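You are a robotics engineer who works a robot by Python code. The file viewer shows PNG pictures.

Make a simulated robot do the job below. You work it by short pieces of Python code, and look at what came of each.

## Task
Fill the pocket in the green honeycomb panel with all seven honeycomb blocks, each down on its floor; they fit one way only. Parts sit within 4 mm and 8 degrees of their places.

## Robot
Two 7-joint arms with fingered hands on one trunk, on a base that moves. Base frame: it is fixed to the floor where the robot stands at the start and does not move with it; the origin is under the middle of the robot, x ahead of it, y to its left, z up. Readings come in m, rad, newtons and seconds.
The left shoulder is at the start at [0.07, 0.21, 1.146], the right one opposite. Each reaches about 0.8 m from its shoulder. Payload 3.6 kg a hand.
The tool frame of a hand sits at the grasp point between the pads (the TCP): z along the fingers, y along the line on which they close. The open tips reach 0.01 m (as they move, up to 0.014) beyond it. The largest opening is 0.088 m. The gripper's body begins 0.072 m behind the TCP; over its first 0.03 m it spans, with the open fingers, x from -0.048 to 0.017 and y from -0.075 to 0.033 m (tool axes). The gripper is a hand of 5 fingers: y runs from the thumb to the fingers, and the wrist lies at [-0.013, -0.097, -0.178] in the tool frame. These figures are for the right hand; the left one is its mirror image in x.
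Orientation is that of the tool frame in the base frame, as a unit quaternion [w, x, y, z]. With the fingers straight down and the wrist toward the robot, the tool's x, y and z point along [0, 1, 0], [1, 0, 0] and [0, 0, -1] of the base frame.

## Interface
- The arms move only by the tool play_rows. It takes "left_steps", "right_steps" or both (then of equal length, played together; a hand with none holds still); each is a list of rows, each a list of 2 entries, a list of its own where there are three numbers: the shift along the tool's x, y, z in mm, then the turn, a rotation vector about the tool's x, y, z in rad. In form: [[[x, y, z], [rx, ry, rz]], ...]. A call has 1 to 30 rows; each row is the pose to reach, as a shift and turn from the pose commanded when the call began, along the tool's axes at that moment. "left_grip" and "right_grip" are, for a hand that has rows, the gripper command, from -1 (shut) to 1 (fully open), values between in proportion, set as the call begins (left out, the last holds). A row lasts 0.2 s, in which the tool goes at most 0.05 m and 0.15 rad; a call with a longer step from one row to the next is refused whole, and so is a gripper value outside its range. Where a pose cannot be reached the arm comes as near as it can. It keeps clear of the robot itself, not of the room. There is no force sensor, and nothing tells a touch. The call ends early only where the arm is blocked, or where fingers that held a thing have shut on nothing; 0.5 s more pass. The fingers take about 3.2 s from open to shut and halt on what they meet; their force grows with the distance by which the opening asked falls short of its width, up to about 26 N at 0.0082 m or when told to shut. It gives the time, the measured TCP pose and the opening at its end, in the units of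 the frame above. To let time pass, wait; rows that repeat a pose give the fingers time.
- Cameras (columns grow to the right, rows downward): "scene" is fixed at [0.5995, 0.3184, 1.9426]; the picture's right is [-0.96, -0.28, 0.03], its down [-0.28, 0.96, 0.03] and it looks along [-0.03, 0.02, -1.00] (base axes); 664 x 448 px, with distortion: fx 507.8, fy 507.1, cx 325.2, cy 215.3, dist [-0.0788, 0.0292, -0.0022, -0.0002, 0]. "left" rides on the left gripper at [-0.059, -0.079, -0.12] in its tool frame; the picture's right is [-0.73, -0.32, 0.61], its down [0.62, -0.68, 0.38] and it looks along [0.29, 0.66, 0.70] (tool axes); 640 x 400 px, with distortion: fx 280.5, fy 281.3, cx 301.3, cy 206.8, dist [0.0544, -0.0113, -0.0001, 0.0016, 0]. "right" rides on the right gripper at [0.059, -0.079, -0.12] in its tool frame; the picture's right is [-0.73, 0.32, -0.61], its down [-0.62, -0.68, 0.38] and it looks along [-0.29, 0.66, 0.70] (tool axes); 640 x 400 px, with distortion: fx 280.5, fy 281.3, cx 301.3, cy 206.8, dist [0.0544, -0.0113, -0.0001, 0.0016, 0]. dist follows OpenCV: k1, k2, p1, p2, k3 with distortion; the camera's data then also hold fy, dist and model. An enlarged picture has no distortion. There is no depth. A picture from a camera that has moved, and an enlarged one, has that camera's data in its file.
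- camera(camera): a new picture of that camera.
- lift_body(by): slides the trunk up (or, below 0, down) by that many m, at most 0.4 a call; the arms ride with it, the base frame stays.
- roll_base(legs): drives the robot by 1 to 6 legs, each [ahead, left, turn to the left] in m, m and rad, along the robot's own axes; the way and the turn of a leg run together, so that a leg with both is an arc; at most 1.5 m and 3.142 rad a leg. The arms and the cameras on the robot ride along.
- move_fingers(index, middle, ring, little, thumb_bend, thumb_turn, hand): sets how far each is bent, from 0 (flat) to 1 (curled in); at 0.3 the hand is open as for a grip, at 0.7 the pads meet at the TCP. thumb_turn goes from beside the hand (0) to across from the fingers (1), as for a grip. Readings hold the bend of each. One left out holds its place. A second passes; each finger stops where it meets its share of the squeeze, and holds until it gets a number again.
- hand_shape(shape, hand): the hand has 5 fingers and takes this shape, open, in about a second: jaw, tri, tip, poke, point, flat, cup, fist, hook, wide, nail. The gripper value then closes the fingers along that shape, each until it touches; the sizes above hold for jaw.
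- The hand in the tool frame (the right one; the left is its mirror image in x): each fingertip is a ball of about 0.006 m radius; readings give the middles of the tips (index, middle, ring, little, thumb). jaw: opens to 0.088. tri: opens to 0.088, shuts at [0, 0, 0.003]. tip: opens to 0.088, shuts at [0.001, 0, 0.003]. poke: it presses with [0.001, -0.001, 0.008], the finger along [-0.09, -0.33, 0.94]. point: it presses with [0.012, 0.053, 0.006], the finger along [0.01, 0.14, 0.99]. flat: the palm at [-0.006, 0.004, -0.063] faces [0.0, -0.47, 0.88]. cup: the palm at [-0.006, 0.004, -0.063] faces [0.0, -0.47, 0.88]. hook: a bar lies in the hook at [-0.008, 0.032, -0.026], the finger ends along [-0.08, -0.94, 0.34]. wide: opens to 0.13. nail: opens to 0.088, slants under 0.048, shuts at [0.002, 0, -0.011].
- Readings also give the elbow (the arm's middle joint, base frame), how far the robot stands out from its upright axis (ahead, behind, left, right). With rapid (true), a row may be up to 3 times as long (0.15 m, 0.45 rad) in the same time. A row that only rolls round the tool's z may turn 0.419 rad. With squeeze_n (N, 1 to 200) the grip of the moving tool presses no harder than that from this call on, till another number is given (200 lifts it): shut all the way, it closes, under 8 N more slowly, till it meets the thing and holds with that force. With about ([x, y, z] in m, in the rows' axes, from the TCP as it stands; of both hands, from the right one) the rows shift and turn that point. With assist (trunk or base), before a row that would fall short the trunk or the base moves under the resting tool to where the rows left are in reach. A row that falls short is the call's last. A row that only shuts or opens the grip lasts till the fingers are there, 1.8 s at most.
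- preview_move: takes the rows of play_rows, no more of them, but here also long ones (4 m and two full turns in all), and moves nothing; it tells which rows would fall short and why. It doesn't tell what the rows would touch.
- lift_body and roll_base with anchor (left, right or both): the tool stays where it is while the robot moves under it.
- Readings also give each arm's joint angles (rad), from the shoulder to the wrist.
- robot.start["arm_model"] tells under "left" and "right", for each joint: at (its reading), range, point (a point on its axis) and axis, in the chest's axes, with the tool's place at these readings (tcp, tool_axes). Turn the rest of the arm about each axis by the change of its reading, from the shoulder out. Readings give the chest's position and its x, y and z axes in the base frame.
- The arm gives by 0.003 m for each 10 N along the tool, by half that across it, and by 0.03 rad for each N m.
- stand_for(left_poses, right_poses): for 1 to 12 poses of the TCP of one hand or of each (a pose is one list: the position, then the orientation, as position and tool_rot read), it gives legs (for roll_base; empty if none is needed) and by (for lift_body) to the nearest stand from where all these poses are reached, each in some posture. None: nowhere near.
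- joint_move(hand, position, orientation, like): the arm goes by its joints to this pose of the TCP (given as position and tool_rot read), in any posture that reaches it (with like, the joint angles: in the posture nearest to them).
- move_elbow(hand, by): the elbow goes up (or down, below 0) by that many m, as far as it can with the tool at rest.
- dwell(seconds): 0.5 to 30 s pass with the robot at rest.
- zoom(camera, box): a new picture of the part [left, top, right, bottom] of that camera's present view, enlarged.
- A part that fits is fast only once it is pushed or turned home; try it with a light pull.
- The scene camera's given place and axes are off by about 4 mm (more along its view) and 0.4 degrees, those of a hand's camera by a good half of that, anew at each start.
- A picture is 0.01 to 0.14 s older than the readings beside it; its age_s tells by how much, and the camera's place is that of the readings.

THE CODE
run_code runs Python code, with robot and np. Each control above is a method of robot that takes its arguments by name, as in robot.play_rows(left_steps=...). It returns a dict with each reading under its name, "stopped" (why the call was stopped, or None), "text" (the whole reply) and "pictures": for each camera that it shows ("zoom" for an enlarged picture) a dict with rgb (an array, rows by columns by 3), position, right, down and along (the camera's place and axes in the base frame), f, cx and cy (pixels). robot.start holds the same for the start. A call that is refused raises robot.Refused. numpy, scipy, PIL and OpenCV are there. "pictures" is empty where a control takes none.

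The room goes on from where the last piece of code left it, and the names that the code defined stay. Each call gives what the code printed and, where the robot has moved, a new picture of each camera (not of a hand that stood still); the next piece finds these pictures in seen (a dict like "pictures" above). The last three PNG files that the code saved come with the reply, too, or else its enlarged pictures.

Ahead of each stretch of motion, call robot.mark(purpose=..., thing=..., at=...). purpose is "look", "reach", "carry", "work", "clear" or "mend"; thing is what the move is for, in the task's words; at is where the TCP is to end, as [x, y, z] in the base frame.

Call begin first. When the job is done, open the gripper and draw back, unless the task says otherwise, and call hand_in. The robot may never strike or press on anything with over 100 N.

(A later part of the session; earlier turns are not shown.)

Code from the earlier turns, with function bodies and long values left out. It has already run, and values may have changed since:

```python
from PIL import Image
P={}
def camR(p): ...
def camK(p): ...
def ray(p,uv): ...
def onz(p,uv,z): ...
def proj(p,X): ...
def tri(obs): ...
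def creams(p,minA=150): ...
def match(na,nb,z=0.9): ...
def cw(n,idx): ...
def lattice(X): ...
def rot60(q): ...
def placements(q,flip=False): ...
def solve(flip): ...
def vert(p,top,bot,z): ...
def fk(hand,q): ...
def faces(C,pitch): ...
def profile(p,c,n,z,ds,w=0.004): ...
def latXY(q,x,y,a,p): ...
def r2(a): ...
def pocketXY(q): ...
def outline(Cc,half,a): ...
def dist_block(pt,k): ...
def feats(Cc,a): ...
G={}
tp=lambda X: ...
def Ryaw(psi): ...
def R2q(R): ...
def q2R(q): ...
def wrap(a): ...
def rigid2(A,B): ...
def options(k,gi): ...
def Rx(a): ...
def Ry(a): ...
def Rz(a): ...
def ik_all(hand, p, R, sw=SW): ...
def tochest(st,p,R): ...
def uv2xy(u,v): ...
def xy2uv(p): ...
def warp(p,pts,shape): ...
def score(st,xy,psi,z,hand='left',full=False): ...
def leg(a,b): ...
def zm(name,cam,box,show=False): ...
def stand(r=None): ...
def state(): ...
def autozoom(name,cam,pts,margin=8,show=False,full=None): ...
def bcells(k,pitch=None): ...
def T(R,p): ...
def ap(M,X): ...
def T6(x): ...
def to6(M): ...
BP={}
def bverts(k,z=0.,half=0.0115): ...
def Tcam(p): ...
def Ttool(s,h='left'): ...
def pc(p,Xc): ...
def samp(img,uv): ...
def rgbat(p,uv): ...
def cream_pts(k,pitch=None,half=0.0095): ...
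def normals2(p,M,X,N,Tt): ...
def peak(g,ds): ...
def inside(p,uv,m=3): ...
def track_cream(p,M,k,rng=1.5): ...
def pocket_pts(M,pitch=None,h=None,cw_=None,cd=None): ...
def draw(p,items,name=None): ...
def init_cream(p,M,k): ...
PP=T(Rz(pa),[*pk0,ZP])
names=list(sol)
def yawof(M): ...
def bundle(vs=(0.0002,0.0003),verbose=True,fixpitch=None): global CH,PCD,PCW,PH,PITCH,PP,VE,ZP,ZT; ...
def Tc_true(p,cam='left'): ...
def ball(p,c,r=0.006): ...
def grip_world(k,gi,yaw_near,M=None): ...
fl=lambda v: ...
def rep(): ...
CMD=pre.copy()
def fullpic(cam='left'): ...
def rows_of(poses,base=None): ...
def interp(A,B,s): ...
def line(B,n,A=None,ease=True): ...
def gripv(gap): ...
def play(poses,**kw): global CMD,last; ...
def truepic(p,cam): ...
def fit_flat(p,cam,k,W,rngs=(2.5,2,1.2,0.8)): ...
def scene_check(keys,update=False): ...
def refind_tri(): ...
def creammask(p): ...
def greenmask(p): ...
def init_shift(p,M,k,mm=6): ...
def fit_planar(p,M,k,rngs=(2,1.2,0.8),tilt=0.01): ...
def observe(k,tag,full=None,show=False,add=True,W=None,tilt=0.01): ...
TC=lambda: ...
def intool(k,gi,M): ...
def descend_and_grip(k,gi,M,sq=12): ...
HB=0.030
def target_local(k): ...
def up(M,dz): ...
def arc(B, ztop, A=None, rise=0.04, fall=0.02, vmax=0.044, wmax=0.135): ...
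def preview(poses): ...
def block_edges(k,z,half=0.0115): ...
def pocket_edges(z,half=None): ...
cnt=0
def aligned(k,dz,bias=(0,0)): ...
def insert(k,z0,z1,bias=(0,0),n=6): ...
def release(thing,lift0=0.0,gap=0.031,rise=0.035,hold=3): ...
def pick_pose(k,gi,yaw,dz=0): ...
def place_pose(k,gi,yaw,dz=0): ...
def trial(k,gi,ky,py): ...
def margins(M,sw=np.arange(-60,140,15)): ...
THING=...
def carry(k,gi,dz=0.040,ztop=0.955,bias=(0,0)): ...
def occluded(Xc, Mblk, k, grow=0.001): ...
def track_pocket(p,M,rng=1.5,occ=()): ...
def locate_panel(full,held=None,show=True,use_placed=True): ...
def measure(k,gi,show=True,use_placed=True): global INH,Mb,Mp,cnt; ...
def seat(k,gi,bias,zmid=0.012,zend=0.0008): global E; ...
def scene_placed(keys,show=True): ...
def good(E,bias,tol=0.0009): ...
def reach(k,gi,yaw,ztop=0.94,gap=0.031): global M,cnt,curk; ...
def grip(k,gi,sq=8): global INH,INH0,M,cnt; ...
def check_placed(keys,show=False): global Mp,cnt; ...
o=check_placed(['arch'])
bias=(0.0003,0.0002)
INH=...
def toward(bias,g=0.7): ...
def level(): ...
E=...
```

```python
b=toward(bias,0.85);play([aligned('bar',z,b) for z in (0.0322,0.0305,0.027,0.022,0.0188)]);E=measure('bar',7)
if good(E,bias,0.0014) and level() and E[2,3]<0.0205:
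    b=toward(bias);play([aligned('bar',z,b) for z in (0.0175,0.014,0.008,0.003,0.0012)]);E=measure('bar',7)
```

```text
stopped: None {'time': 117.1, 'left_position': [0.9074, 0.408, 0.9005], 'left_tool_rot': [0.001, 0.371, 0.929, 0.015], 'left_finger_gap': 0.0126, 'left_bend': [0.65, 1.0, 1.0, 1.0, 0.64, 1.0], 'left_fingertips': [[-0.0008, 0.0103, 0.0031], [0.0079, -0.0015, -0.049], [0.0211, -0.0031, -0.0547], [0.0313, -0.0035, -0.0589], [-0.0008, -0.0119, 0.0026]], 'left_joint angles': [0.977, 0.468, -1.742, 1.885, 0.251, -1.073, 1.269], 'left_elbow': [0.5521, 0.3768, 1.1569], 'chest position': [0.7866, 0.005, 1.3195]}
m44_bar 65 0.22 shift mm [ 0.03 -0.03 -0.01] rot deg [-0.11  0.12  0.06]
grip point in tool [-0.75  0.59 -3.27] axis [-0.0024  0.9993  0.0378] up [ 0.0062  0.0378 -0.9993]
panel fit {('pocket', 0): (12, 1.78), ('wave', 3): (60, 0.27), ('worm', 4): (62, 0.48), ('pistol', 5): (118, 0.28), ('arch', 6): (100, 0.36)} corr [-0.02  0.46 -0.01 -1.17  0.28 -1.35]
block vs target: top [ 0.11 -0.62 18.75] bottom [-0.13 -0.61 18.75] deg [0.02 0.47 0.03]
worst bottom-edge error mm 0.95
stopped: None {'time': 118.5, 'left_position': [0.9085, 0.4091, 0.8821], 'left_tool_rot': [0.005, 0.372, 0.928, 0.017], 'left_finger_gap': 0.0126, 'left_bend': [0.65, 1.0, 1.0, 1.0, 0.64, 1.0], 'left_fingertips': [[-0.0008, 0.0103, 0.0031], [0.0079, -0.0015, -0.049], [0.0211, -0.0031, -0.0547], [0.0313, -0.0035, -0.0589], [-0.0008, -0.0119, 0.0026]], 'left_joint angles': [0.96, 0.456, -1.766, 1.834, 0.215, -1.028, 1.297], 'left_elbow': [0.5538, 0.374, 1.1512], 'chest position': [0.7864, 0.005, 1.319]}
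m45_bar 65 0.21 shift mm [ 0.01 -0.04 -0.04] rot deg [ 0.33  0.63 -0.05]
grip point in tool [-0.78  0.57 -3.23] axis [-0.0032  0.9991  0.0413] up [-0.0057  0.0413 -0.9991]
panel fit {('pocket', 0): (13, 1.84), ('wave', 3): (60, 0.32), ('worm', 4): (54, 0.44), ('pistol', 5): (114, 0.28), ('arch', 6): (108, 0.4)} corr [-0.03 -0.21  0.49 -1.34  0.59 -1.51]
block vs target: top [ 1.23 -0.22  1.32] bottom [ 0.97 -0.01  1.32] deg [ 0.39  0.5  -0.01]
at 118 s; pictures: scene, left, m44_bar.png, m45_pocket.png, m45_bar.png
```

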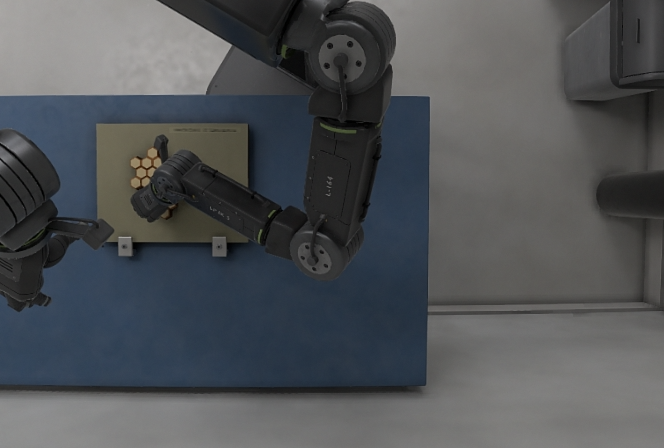

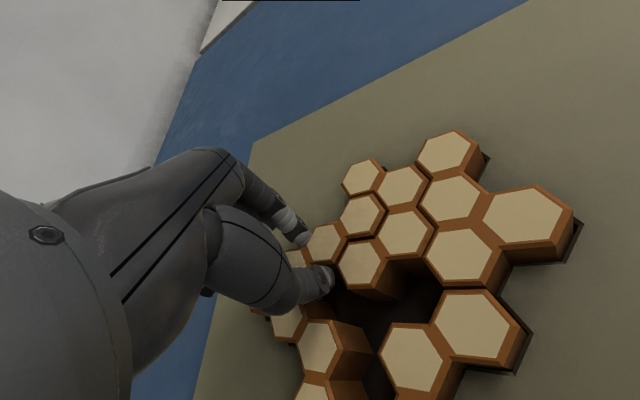

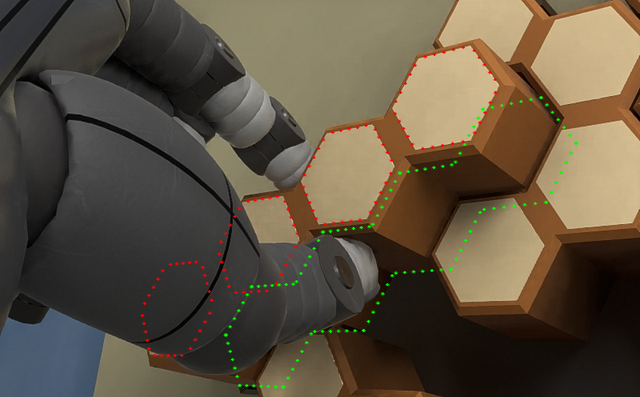

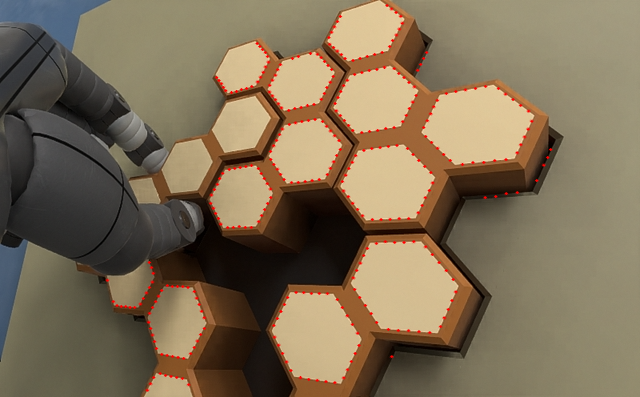

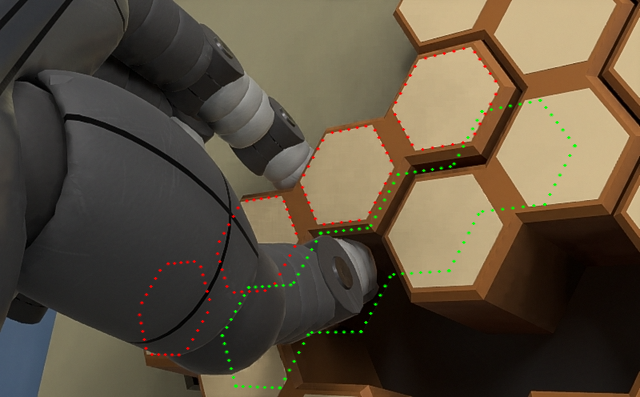

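```python
release(THING['bar'],lift0=0.0,gap=0.022)
o=check_placed(['bar']);scene_check(['prop'])
trial('prop',5,-13,-44);trial('prop',9,47,16)
margins(pick_pose('prop',5,-13));print();margins(pick_pose('prop',5,-13,0.07))
```

```text
stopped: None {'time': 121.1, 'left_position': [0.9075, 0.4074, 0.9168], 'left_tool_rot': [0.005, 0.372, 0.928, 0.017], 'left_finger_gap': 0.0245, 'left_bend': [0.59, 0.93, 0.96, 0.97, 0.59, 1.0], 'left_fingertips': [[0.0005, 0.0176, 0.0023], [0.0067, -0.0039, -0.04], [0.0209, -0.0055, -0.0474], [0.0304, -0.0069, -0.0537], [0.0, -0.0183, 0.0021]], 'left_joint angles': [1.009, 0.482, -1.731, 1.932, 0.281, -1.1, 1.267], 'left_elbow': [0.5483, 0.383, 1.1637], 'chest position': [0.7866, 0.005, 1.319]}
panel fit {('pocket', 0): (12, 1.76), ('wave', 2): (60, 0.33), ('worm', 3): (66, 0.42), ('pistol', 4): (120, 0.29), ('arch', 5): (112, 0.39)} corr [ 0.21 -0.03  0.97 -0.22  0.75 -0.75]
m46_bar 79 0.16 shift mm [0.96 0.08 0.11] rot deg [ 0.17  0.18 -0.1 ]
  placed bar [ 0.95 -0.19  0.11] [ 0.21  0.12 -0.1 ]
prop not found
prop 5 -13 -44 left hand would fall short: row 2, 4, 5, 6 (row 2: joint 4 at its end (1 is at the shoulder); short by 0.195 m and 0.017 rad; another posture of the arm reaches the last pose; with assist the robot looks for a place from which the rows are in reach)
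prop 9 47 16 left hand would fall short: row 2, 4, 5, 6 (row 2: joint 4 at its end (1 is at the shoulder); short by 0.181 m and 0.471 rad; another posture of the arm reaches the last pose; with assist the robot looks for a place from which the rows are in reach)
   60 [-0.88 -0.33  0.78  2.32  1.05 -1.32 -1.41] 0.07 [-0.15  0.13 -0.2 ]
   75 [-1.04 -0.15  0.63  2.32  1.1  -1.1  -1.28] 0.11 [-0.18  0.18 -0.17]
   90 [-1.16  0.05  0.5   2.32  1.12 -0.89 -1.15] -0.01 [-0.2   0.24 -0.14]

   60 [-0.94 -0.32  0.87  2.54  1.13 -1.44 -1.25] -0.03 [-0.16  0.13 -0.19]
   75 [-1.12 -0.15  0.74  2.54  1.17 -1.21 -1.14] -0.03 [-0.2   0.18 -0.15]
at 121 s; pictures: scene, left, 373_zoom.png, 374_zoom.png, 376_zoom.png
```

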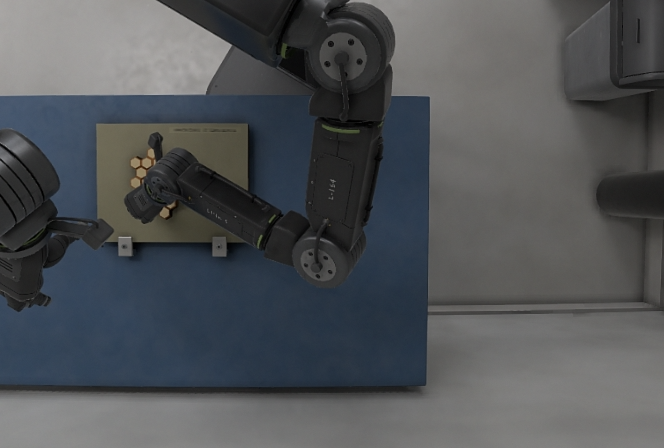

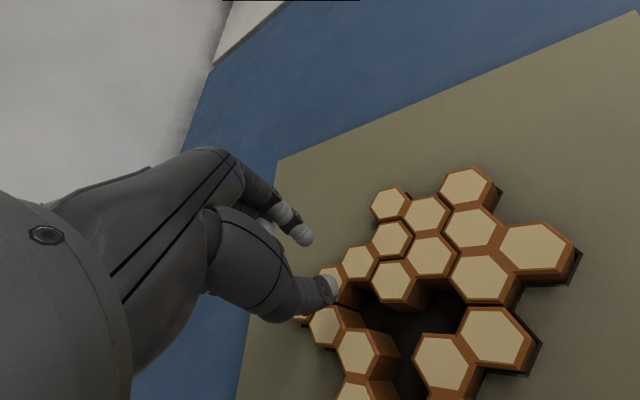

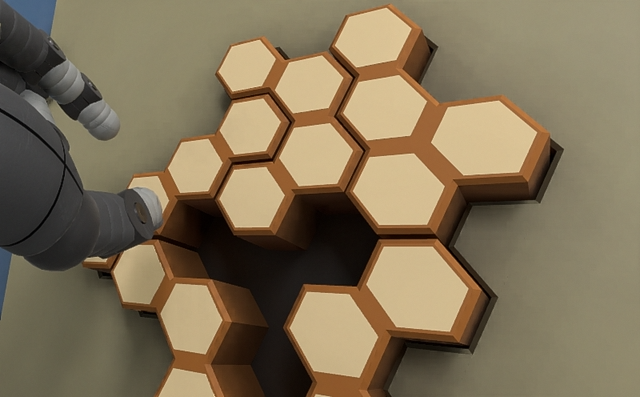

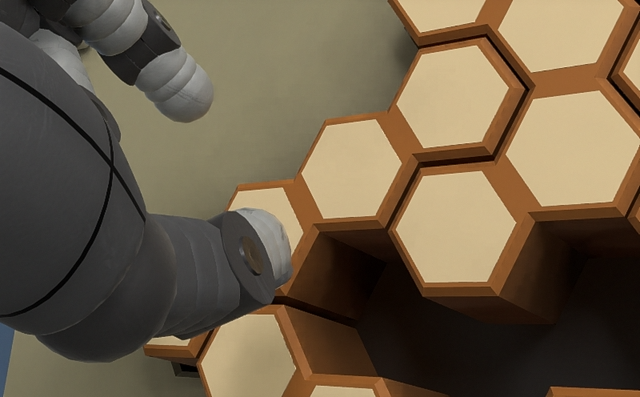

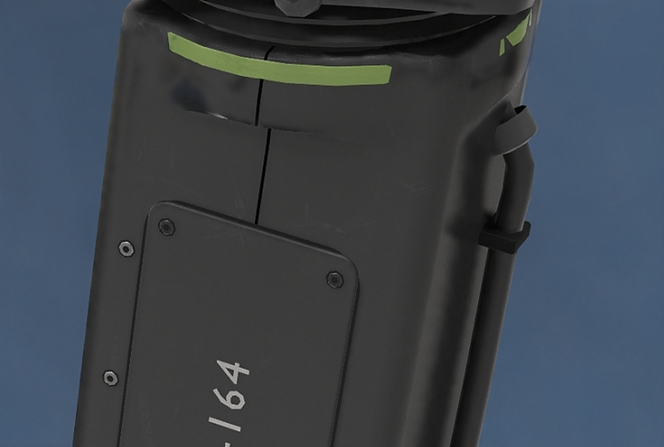

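```python
for gi in (5,6,9): print(gi,np.degrees(grip_world('prop',gi,-73)[1]),np.degrees(grip_world('prop',gi,-73,PP@target_local('prop'))[1]),G['prop'][gi]['lm'],G['prop'][gi]['ld'])
def trial2(a,b):
    ps=[up(CMD,0.02),up(a,0.05),a,up(a,0.065),interp(up(a,0.065),up(b,0.065),0.5),up(b,0.065),b]
    print(robot.preview_move(left_steps=rows_of(ps))['text'].split('left fingertips')[0].strip())
a=pick_pose('prop',6,-73)
margins(a);print();margins(up(a,0.06))
trial2(a,place_pose('prop',6,-104));trial2(a,place_pose('prop',9,16))
print(robot.preview_move(left_steps=rows_of(arc(up(a,0.023),0.93,rise=0,fall=0.005)))['text'])
```

```text
5 -132.8625905881213 -43.866722727475484 [ 0.006  -0.0104] [-0.5    0.866]
6 -12.862590588121328 -103.86672272747545 [0.006  0.0104] [-0.5   -0.866]
9 -72.86259058812126 16.133277272524527 [-0.012 -0.   ] [-1. -0.]
   75 [-0.95  0.46  0.37  2.24  1.23 -1.38 -1.65] 0.03 [-0.14  0.35 -0.18]
   90 [-1.04  0.68  0.29  2.24  1.32 -1.15 -1.58] 0.11 [-0.12  0.41 -0.14]
   105 [-1.12  0.9   0.23  2.24  1.39 -0.92 -1.52] 0.03 [-0.09  0.45 -0.11]

   90 [-1.16  0.7   0.48  2.42  1.4  -1.22 -1.48] -0.01 [-0.13  0.42 -0.11]
every row is in reach
every row is in reach
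every row is in reach
left fingertips at the last pose, as now bent (base frame): [[0.579, 0.198, 0.9], [0.56, 0.21, 0.943], [0.562, 0.224, 0.95], [0.563, 0.233, 0.955], [0.545, 0.206, 0.901]]
at 121 s; pictures: scene
```

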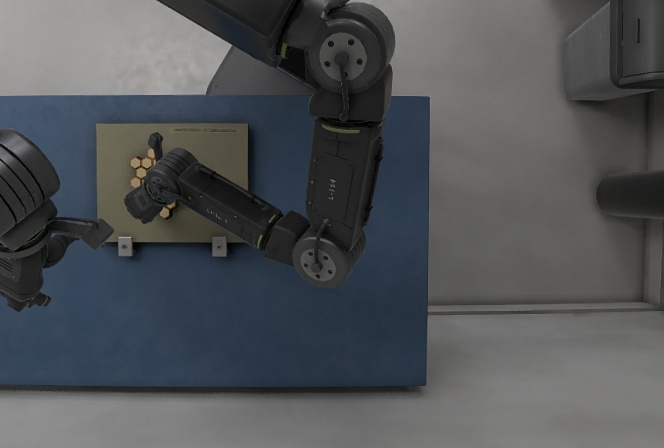

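```python
BP['prop']=BP['prop']@T(Rz(2*np.pi/3),[0,0,0])
a=pick_pose('prop',5,-13);print(a[:3,3],np.degrees(np.arctan2(a[1,1],a[0,1])))
b=place_pose('prop',5,-44)
r=robot.preview_move(left_steps=rows_of([up(CMD,0.012),up(a,0.05),a,up(a,0.065),interp(up(a,0.065),up(b,0.065),0.5),up(b,0.065),b]));print(r['text'])
if 'every row is in reach' in r['text']:
    reach('prop',5,-13,ztop=0.93,gap=0.059)
    scene_placed(['tri','wave','worm','pistol','arch','bar'])
```

```text
[0.5628 0.2022 0.8807] -12.862590588121328
every row is in reach
left fingertips at the last pose, as now bent (base frame): [[0.909, 0.349, 0.881], [0.899, 0.369, 0.924], [0.908, 0.38, 0.931], [0.913, 0.387, 0.936], [0.884, 0.373, 0.882]]
stopped: None {'time': 124.8, 'left_position': [0.5628, 0.2006, 0.9036], 'left_tool_rot': [0.002, 0.782, 0.623, 0.002], 'left_finger_gap': 0.0571, 'left_bend': [0.43, 0.93, 0.95, 0.96, 0.45, 0.99], 'left_fingertips': [[-0.0002, 0.0346, 0.0034], [0.0071, -0.0031, -0.04], [0.0209, -0.0055, -0.0474], [0.0315, -0.0075, -0.0522], [-0.0004, -0.0359, 0.0022]], 'left_joint angles': [0.981, 1.684, -2.203, 2.316, 1.588, -0.304, -1.407], 'left_elbow': [0.2964, 0.1772, 1.3132], 'chest position': [0.7858, 0.0026, 1.3196]}
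m47_prop 88 0.21 shift mm [-0.09 -0.49 -0.6 ] rot deg [ 0.17  0.02 -0.09]
grip point in tool [ 0.89 -0.05 23.87] axis [0.0019 1.     0.0076] up [-0.0044  0.0076 -1.    ]
pocket edges 39 median px 1.87
  scene placed tri 90 0.29 [ 0.4  -0.22] 0.19
  scene placed wave 120 0.27 [ 0.07 -0.05] 0.57
  scene placed worm 120 0.3 [-0.01  0.36] -0.08
  scene placed pistol 120 0.35 [0.59 0.45] -0.2
  scene placed arch 120 0.29 [0.54 0.08] 0.05
  scene placed bar 120 0.31 [ 0.78 -0.18] -0.04
at 125 s; pictures: scene, left, m47_prop.png, sp.png
```

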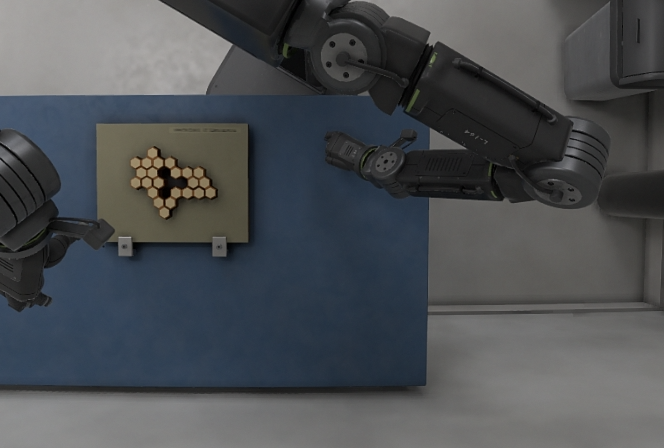

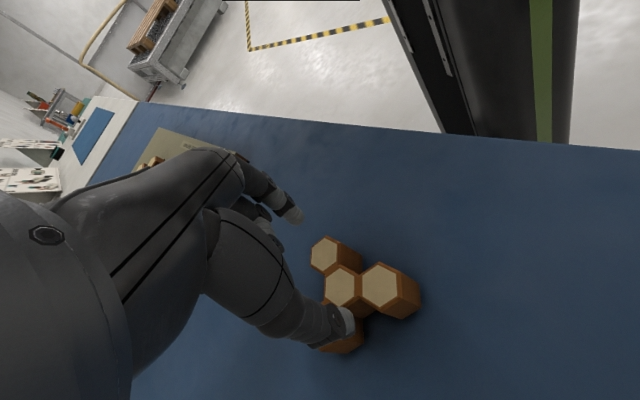

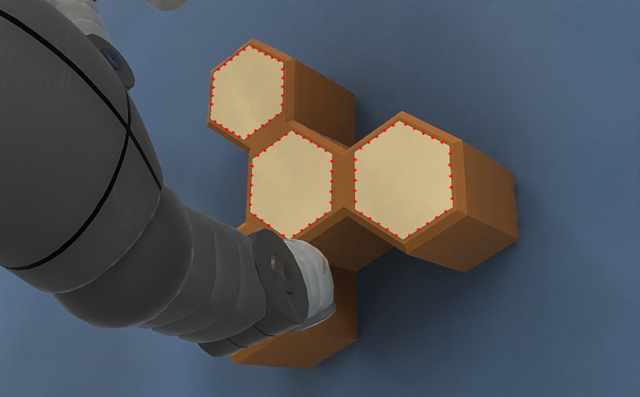

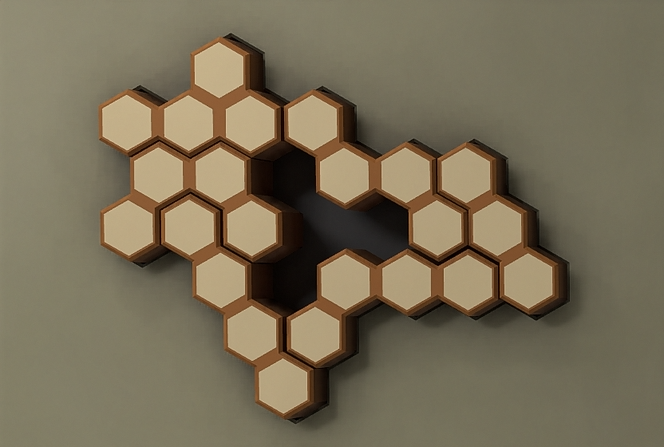

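```python
GRIP=np.array([-0.0004,-0.0005,-0.0022]);bias=(0.0003,0.0002)
grip('prop',5)
```

```text
grip point in tool [ 0.89 -0.05 23.87] axis [0.0019 1.     0.0076] up [-0.0044  0.0076 -1.    ]
stopped: None {'time': 126.2, 'left_position': [0.562, 0.2039, 0.8779], 'left_tool_rot': [0.001, 0.782, 0.623, 0.001], 'left_finger_gap': 0.0571, 'left_bend': [0.43, 0.93, 0.95, 0.96, 0.45, 0.99], 'left_fingertips': [[-0.0002, 0.0346, 0.0034], [0.0071, -0.0031, -0.04], [0.0209, -0.0055, -0.0474], [0.0315, -0.0075, -0.0522], [-0.0004, -0.0359, 0.0022]], 'left_joint angles': [0.953, 1.583, -2.229, 2.231, 1.639, -0.222, -1.447], 'left_elbow': [0.304, 0.2002, 1.2945], 'chest position': [0.7858, 0.0029, 1.3196]}
m48_prop 81 0.23 shift mm [-0.73  0.77 -0.4 ] rot deg [ 0.09 -0.07 -0.05]
grip point in tool [-1.83  0.45 -2.18] axis [0.0033 1.     0.0036] up [-0.001   0.0036 -1.    ]
stopped: None {'time': 128.4, 'left_position': [0.5622, 0.2039, 0.8776], 'left_tool_rot': [0.001, 0.782, 0.623, 0.001], 'left_finger_gap': 0.0411, 'left_bend': [0.51, 1.0, 1.0, 1.0, 0.5, 1.0], 'left_fingertips': [[-0.0002, 0.0269, 0.0036], [0.0065, -0.0027, -0.049], [0.0215, -0.0058, -0.0532], [0.0298, -0.006, -0.0579], [-0.001, -0.0281, 0.002]], 'left_joint angles': [0.953, 1.581, -2.229, 2.231, 1.634, -0.22, -1.44], 'left_elbow': [0.304, 0.2002, 1.2945], 'chest position': [0.7858, 0.0029, 1.3196]}
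m49_prop 79 0.27 shift mm [-1.1   0.5  -0.21] rot deg [0.17 0.17 0.09]
grip point in tool [-2.15  0.03 -2.55] axis [0.0045 1.     0.0079] up [-0.0017  0.0079 -1.    ]
at 128 s; pictures: scene, left, m49_prop.png
```

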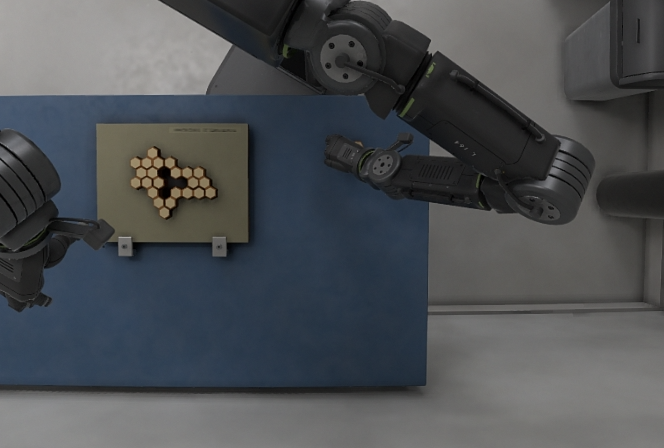

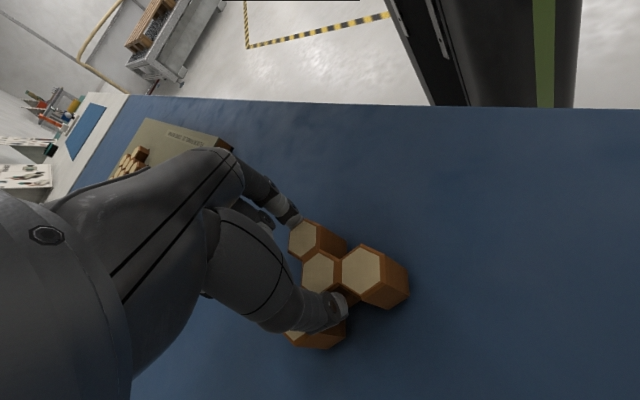

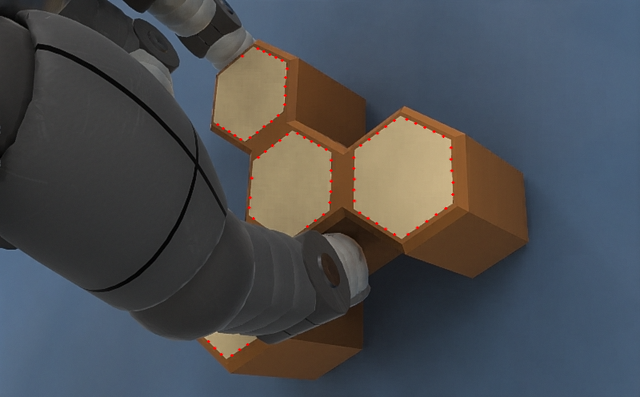

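```python
E=carry('prop',5,dz=0.038,ztop=0.94,bias=bias)
if E is not None: good(E,bias)
```

```text
rows 15 yaw -44.12611198851768
stopped: None {'time': 131.8, 'left_position': [0.9003, 0.3642, 0.9195], 'left_tool_rot': [0.004, 0.92, 0.392, 0.001], 'left_finger_gap': 0.0411, 'left_bend': [0.51, 1.0, 1.0, 1.0, 0.5, 1.0], 'left_fingertips': [[-0.0002, 0.0269, 0.0036], [0.0072, -0.002, -0.0486], [0.0214, -0.0032, -0.0546], [0.031, -0.0044, -0.0593], [-0.001, -0.0281, 0.002]], 'left_joint angles': [1.148, 0.442, -1.738, 1.627, 1.758, -0.869, -1.107], 'left_elbow': [0.5651, 0.3976, 1.1988], 'chest position': [0.7868, 0.0045, 1.3197]}
m50_prop 82 0.22 shift mm [-0.   -0.06 -0.29] rot deg [-0.05 -0.28  0.02]
grip point in tool [-2.19  0.07 -2.31] axis [0.005  1.     0.0037] up [-0.0044  0.0038 -1.    ]
panel fit {('pocket', 0): (16, 1.2), ('pocket', 1): (15, 1.16), ('tri', 2): (90, 0.21), ('wave', 3): (94, 0.32), ('worm', 4): (115, 0.25), ('pistol', 5): (42, 0.43), ('arch', 6): (6, 0.57), ('bar', 7): (28, 0.3)} corr [ 0.87 -1.1   0.42  1.38  0.36  1.75]
block vs target: top [ 1.75  0.89 37.92] bottom [ 2.01  0.81 37.92] deg [-0.16 -0.5   0.33]
worst bottom-edge error mm 2.02
at 132 s; pictures: scene, left, m50_pocket.png, m50_prop.png
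```

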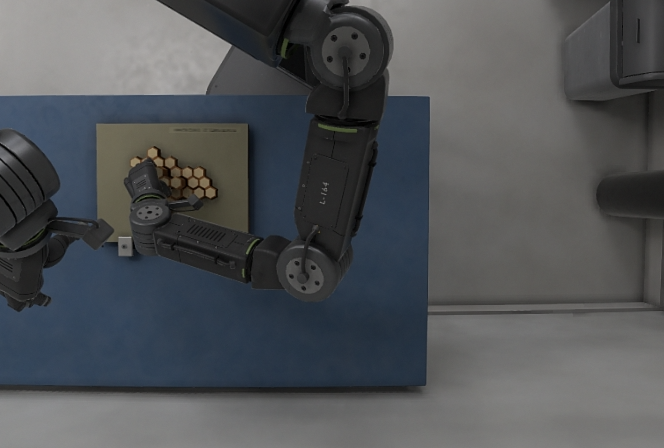

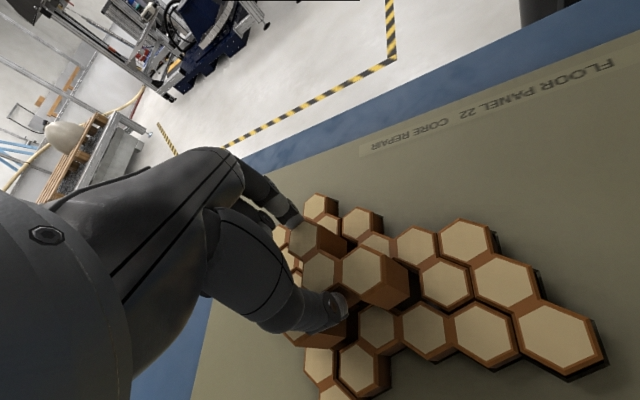

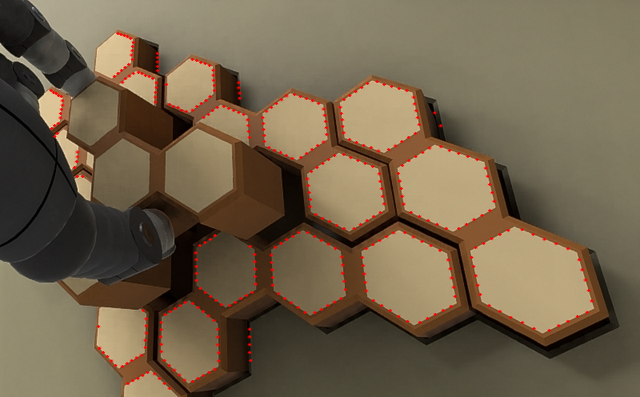

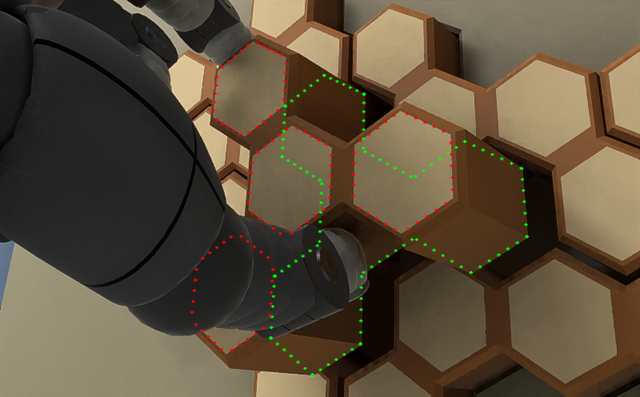

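```python
play(line(aligned('prop',0.0322,toward(bias,0.85)),2))
E=measure('prop',5)
if good(E,bias,0.0013) and level():
    b=toward(bias);play([aligned('prop',z,b) for z in (0.031,0.028,0.022,0.016,0.0132)]);E=measure('prop',5)
```

```text
stopped: None {'time': 133.5, 'left_position': [0.8974, 0.3624, 0.9131], 'left_tool_rot': [0.004, 0.922, 0.388, -0.002], 'left_finger_gap': 0.0409, 'left_bend': [0.51, 1.0, 1.0, 1.0, 0.51, 1.0], 'left_fingertips': [[-0.0002, 0.0269, 0.0036], [0.0072, -0.002, -0.0486], [0.0214, -0.0032, -0.0546], [0.031, -0.0044, -0.0593], [0.0002, -0.0279, 0.0024]], 'left_joint angles': [1.138, 0.436, -1.74, 1.611, 1.758, -0.874, -1.122], 'left_elbow': [0.5665, 0.4, 1.1937], 'chest position': [0.7869, 0.0045, 1.3197]}
m51_prop 81 0.18 shift mm [ 0.2   0.32 -0.41] rot deg [-0.03 -0.6  -0.61]
grip point in tool [-1.95 -0.01 -1.99] axis [-0.0057  1.     -0.004 ] up [-0.0114 -0.0041 -0.9999]
panel fit {('pocket', 0): (15, 1.27), ('pocket', 1): (13, 1.17), ('tri', 2): (90, 0.2), ('wave', 3): (97, 0.51), ('worm', 4): (116, 0.29), ('pistol', 5): (38, 0.35), ('arch', 6): (8, 0.37), ('bar', 7): (25, 0.18)} corr [ 0.72 -0.67 -0.18  2.31 -0.    0.43]
block vs target: top [-0.05  0.53 31.07] bottom [ 0.2   0.28 31.07] deg [-0.46 -0.48 -0.75]
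worst bottom-edge error mm 0.58
stopped: None {'time': 134.7, 'left_position': [0.8977, 0.3608, 0.8961], 'left_tool_rot': [0.0, 0.92, 0.392, -0.007], 'left_finger_gap': 0.0409, 'left_bend': [0.51, 1.0, 1.0, 1.0, 0.51, 1.0], 'left_fingertips': [[-0.0004, 0.0254, 0.0028], [0.0072, -0.002, -0.0486], [0.0214, -0.0032, -0.0546], [0.031, -0.0044, -0.0593], [0.0002, -0.0279, 0.0024]], 'left_joint angles': [1.124, 0.415, -1.77, 1.571, 1.756, -0.846, -1.136], 'left_elbow': [0.5713, 0.4007, 1.1897], 'chest position': [0.7869, 0.0045, 1.3198]}
m52_prop 81 0.23 shift mm [-0.09  0.03  0.14] rot deg [-0.04  0.03 -0.  ]
grip point in tool [-1.99 -0.1  -2.14] axis [-0.0057  1.     -0.0041] up [-0.0104 -0.0041 -0.9999]
panel fit {('pocket', 0): (15, 0.95), ('pocket', 1): (14, 1.13), ('tri', 2): (90, 0.19), ('wave', 3): (101, 0.49), ('worm', 4): (112, 0.3), ('pistol', 5): (31, 0.44), ('arch', 6): (10, 0.68), ('bar', 7): (28, 0.31)} corr [ 0.96  0.    0.39 -0.59 -0.12 -0.43]
block vs target: top [-0.33  0.21 14.35] bottom [-0.37  0.2  14.35] deg [-0.02  0.07 -0.27]
at 135 s; pictures: scene, left, m51_prop.png, m52_pocket.png, m52_prop.png
```

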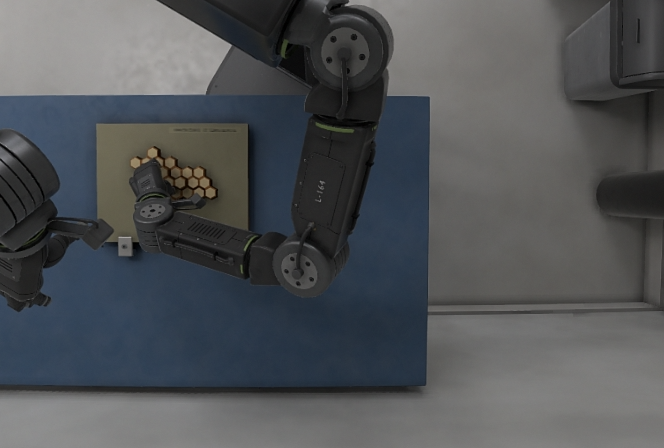

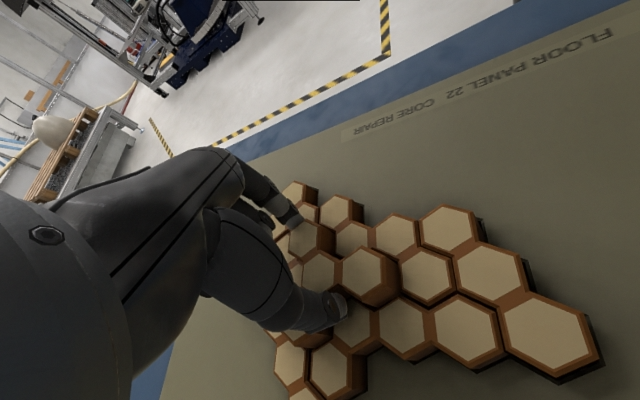

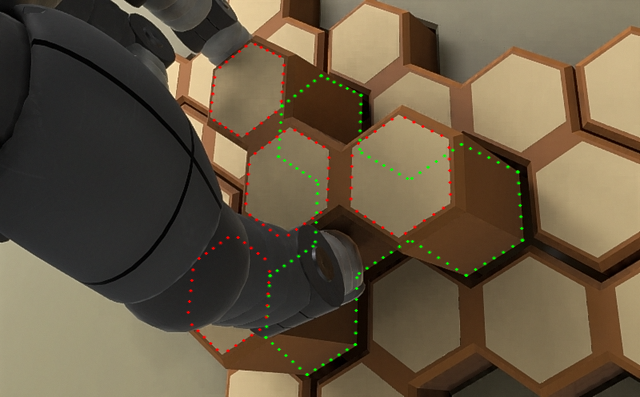

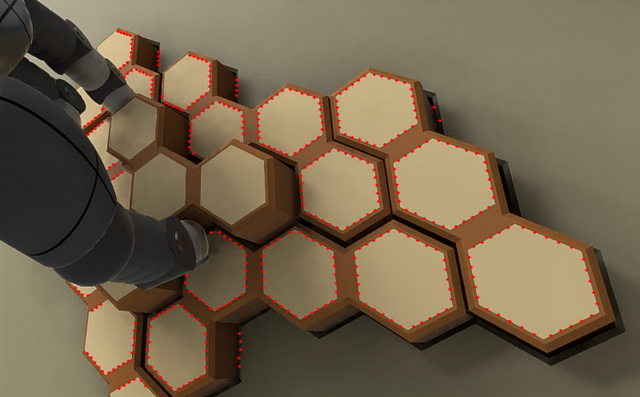

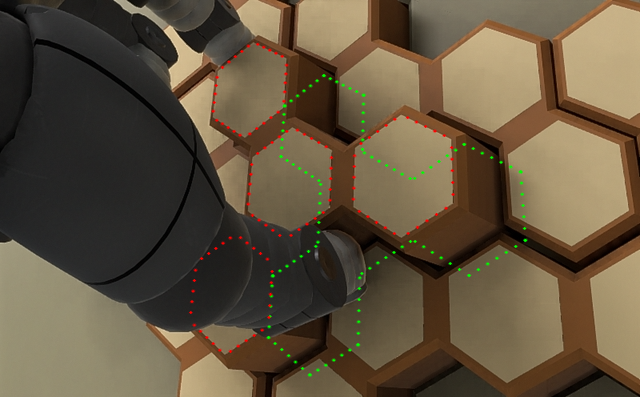

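```python
release(THING['prop'],lift0=0.0,gap=0.053,rise=0.025)
o=check_placed(['prop','tri','wave','worm'],show=True)
```

```text
stopped: None {'time': 137.2, 'left_position': [0.8969, 0.3621, 0.921], 'left_tool_rot': [-0.001, 0.92, 0.393, -0.006], 'left_finger_gap': 0.0537, 'left_bend': [0.46, 0.93, 0.95, 0.96, 0.44, 1.0], 'left_fingertips': [[0.0001, 0.0336, 0.0033], [0.0071, -0.0038, -0.0404], [0.0211, -0.0055, -0.0457], [0.0313, -0.0069, -0.0515], [0.0004, -0.0336, 0.003]], 'left_joint angles': [1.164, 0.44, -1.752, 1.635, 1.751, -0.873, -1.08], 'left_elbow': [0.5642, 0.404, 1.2009], 'chest position': [0.7868, 0.0044, 1.3198]}
panel fit {('pocket', 0): (17, 1.24), ('tri', 1): (90, 1.15), ('wave', 2): (113, 0.58), ('worm', 3): (119, 0.43), ('pistol', 4): (78, 0.53), ('arch', 5): (55, 0.51), ('bar', 6): (41, 0.5)} corr [ 2.26  0.25 -1.15  2.38 -3.05 -0.56]
m53_prop 96 0.24 shift mm [ 0.12  0.53 -0.52] rot deg [0.1  0.11 0.09]
  placed prop [ 0.26  0.47 -0.52] [0.13 0.07 0.09]
m53_tri 90 0.16 shift mm [ 0.78 -0.01 -0.32] rot deg [ 0.26 -0.37  0.3 ]
  placed tri [ 0.74 -0.22 -0.32] [ 0.15 -0.43  0.3 ]
m53_wave 120 0.2 shift mm [ 0.03 -0.21 -0.52] rot deg [0.19 0.07 0.38]
  placed wave [-0.03 -0.21 -0.52] [0.2  0.01 0.38]
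m53_worm 120 0.2 shift mm [-0.14  0.39 -0.38] rot deg [ 0.06  0.12 -0.  ]
  placed worm [-0.03  0.41 -0.38] [ 0.09  0.1  -0.  ]
at 137 s; pictures: scene, left, m53_pocket.png
```

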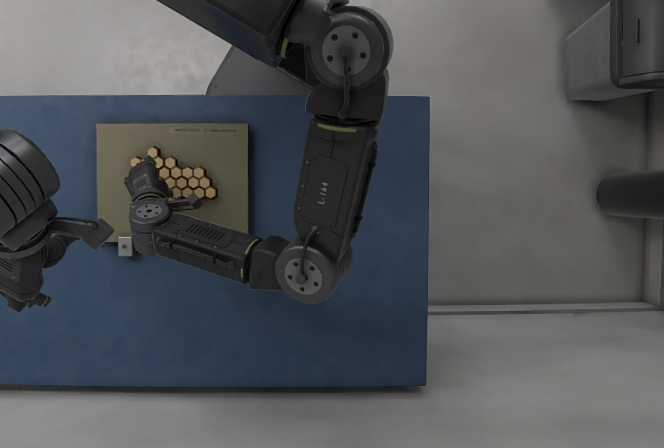

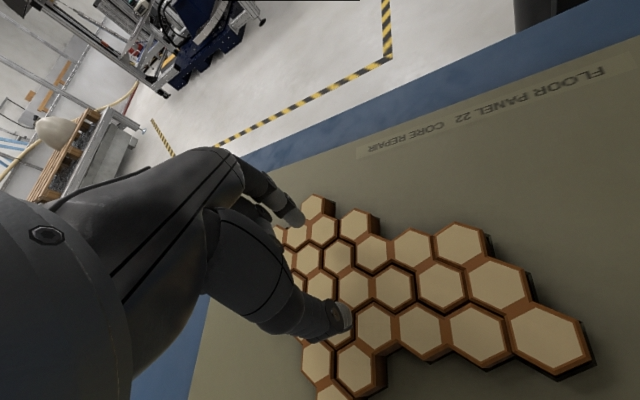

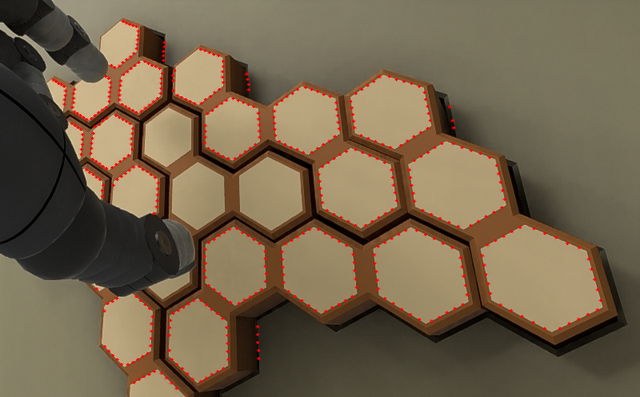

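```python
B=T(Ryaw(np.radians(-25)),[0.70,0.46,1.02]);A=CMD.copy();C_=A[:3,3]+[0,0,0.09];path=[]
for s in np.arange(1,11)/10:
    s=0.5*s+0.5*(3*s*s-2*s**3);Mx=interp(A,B,s*s);Mx[:3,3]=(1-s)**2*A[:3,3]+2*s*(1-s)*C_+s*s*B[:3,3];path.append(Mx)
r=robot.preview_move(left_steps=rows_of(path));print(r['text'][:80])
if 'every row is in reach' in r['text']:
    robot.mark(purpose='clear',thing='green honeycomb panel',at=fl(B[:3,3]))
    play(path,left_grip=1)
    scene_placed(names)
    o=check_placed(names,show=False)
    Image.fromarray(P[f'm{cnt}_pocket']['rgb']).save('/tmp/final_hand.png')
```

```text
every row is in reach
left fingertips at the last pose, as now bent (base frame)
stopped: None {'time': 139.8, 'left_position': [0.699, 0.4614, 1.0197], 'left_tool_rot': [0.001, 0.844, 0.536, 0.001], 'left_finger_gap': 0.0825, 'left_bend': [0.3, 0.93, 0.95, 0.96, 0.34, 0.98], 'left_fingertips': [[0.0003, 0.0501, 0.0016], [0.0071, -0.0038, -0.0404], [0.0211, -0.0055, -0.0457], [0.0313, -0.0069, -0.0515], [-0.0002, -0.0498, 0.0]], 'left_joint angles': [1.318, 1.089, -1.639, 1.843, 2.002, -1.018, -1.23], 'left_elbow': [0.3934, 0.3423, 1.2773], 'chest position': [0.7862, 0.004, 1.3205]}
pocket edges 39 median px 1.82
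  scene placed tri 90 0.31 [ 0.33 -0.21] 0.34
  scene placed worm 120 0.3 [-0.42  0.41] 0.0
  scene placed wave 120 0.28 [-0.5  -0.17] 0.37
  scene placed prop 120 0.32 [-0.18  0.47] 0.07
  scene placed bar 120 0.29 [ 0.78 -0.18] -0.03
  scene placed arch 120 0.3 [0.61 0.02] -0.11
  scene placed pistol 120 0.32 [ 0.88 -0.07] -0.01
panel fit {('pocket', 0): (60, 0.47), ('tri', 1): (85, 0.4), ('wave', 2): (109, 0.44), ('worm', 3): (119, 0.52), ('pistol', 4): (93, 0.41), ('arch', 5): (105, 0.4), ('bar', 6): (95, 0.37), ('prop', 7): (120, 0.44)} corr [ 0.41  0.92 -0.52 -1.53 -0.45  0.46]
m54_tri 85 0.16 shift mm [ 0.84 -0.29 -0.57] rot deg [-0.01 -0.06  0.29]
  placed tri [ 0.72 -0.52 -0.57] [-0.03 -0.05  0.29]
m54_worm 120 0.66 shift mm [-0.19  0.05 -0.25] rot deg [-0.5  -0.61  0.03]
  placed worm [-0.16  0.1  -0.25] [-0.65 -0.45  0.03]
m54_wave 111 0.54 shift mm [-0.1 -0.4 -0.3] rot deg [ 0.55 -0.29  0.39]
  placed wave [-0.2  -0.36 -0.3 ] [ 0.45 -0.43  0.39]
m54_prop 120 0.39 shift mm [ 0.17  0.24 -0.35] rot deg [ 0.17 -0.34  0.15]
  placed prop [ 0.23  0.18 -0.35] [ 0.07 -0.37  0.15]
m54_bar 95 0.2 shift mm [0.14 0.03 0.54] rot deg [ 0.36 -0.2   0.05]
  placed bar [ 0.15 -0.01  0.54] [ 0.29 -0.3   0.05]
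m54_arch 105 0.31 shift mm [ 0.67  0.09 -0.08] rot deg [-0.1  -0.04 -0.02]
  placed arch [ 0.67 -0.1  -0.08] [-0.11 -0.01 -0.02]
m54_pistol 95 0.22 shift mm [ 1.68 -0.04 -0.67] rot deg [ 0.04 -0.08  0.05]
  placed pistol [ 1.61 -0.51 -0.66] [ 0.01 -0.09  0.05]
at 140 s; pictures: scene, left, sp.png, final_hand.png
```

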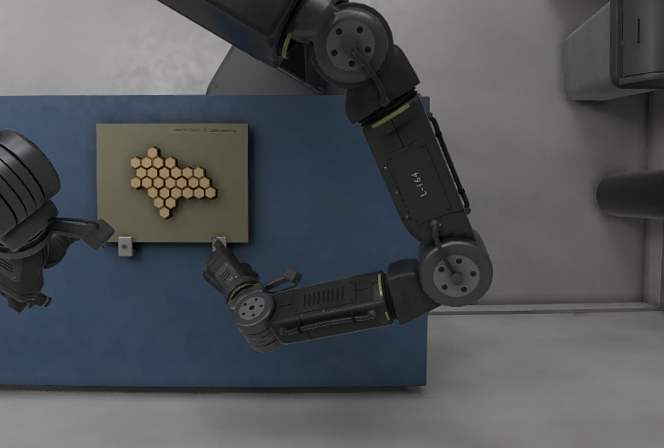

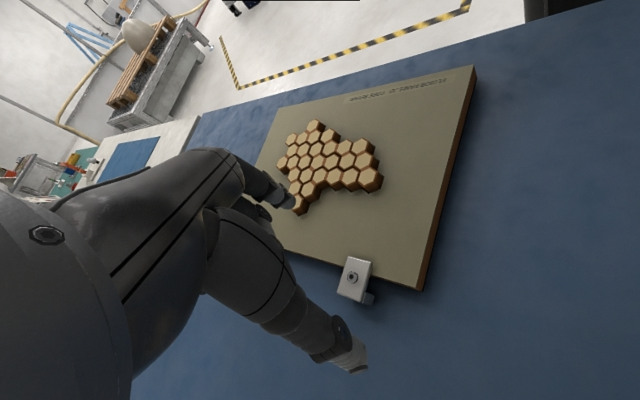

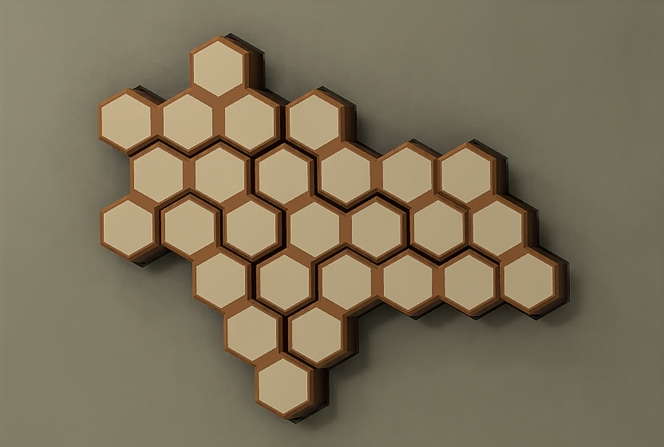

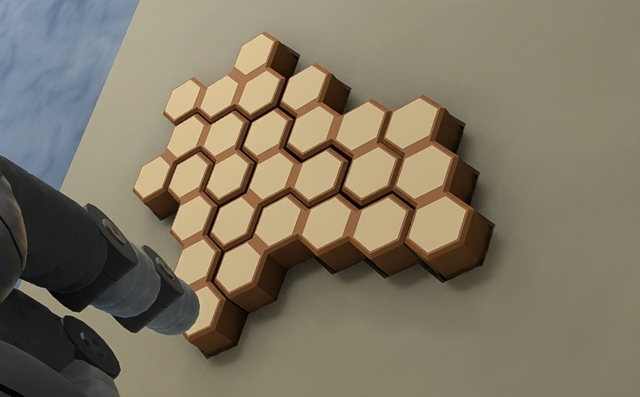

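Request:
hand_in()

```text
Handed in.
```

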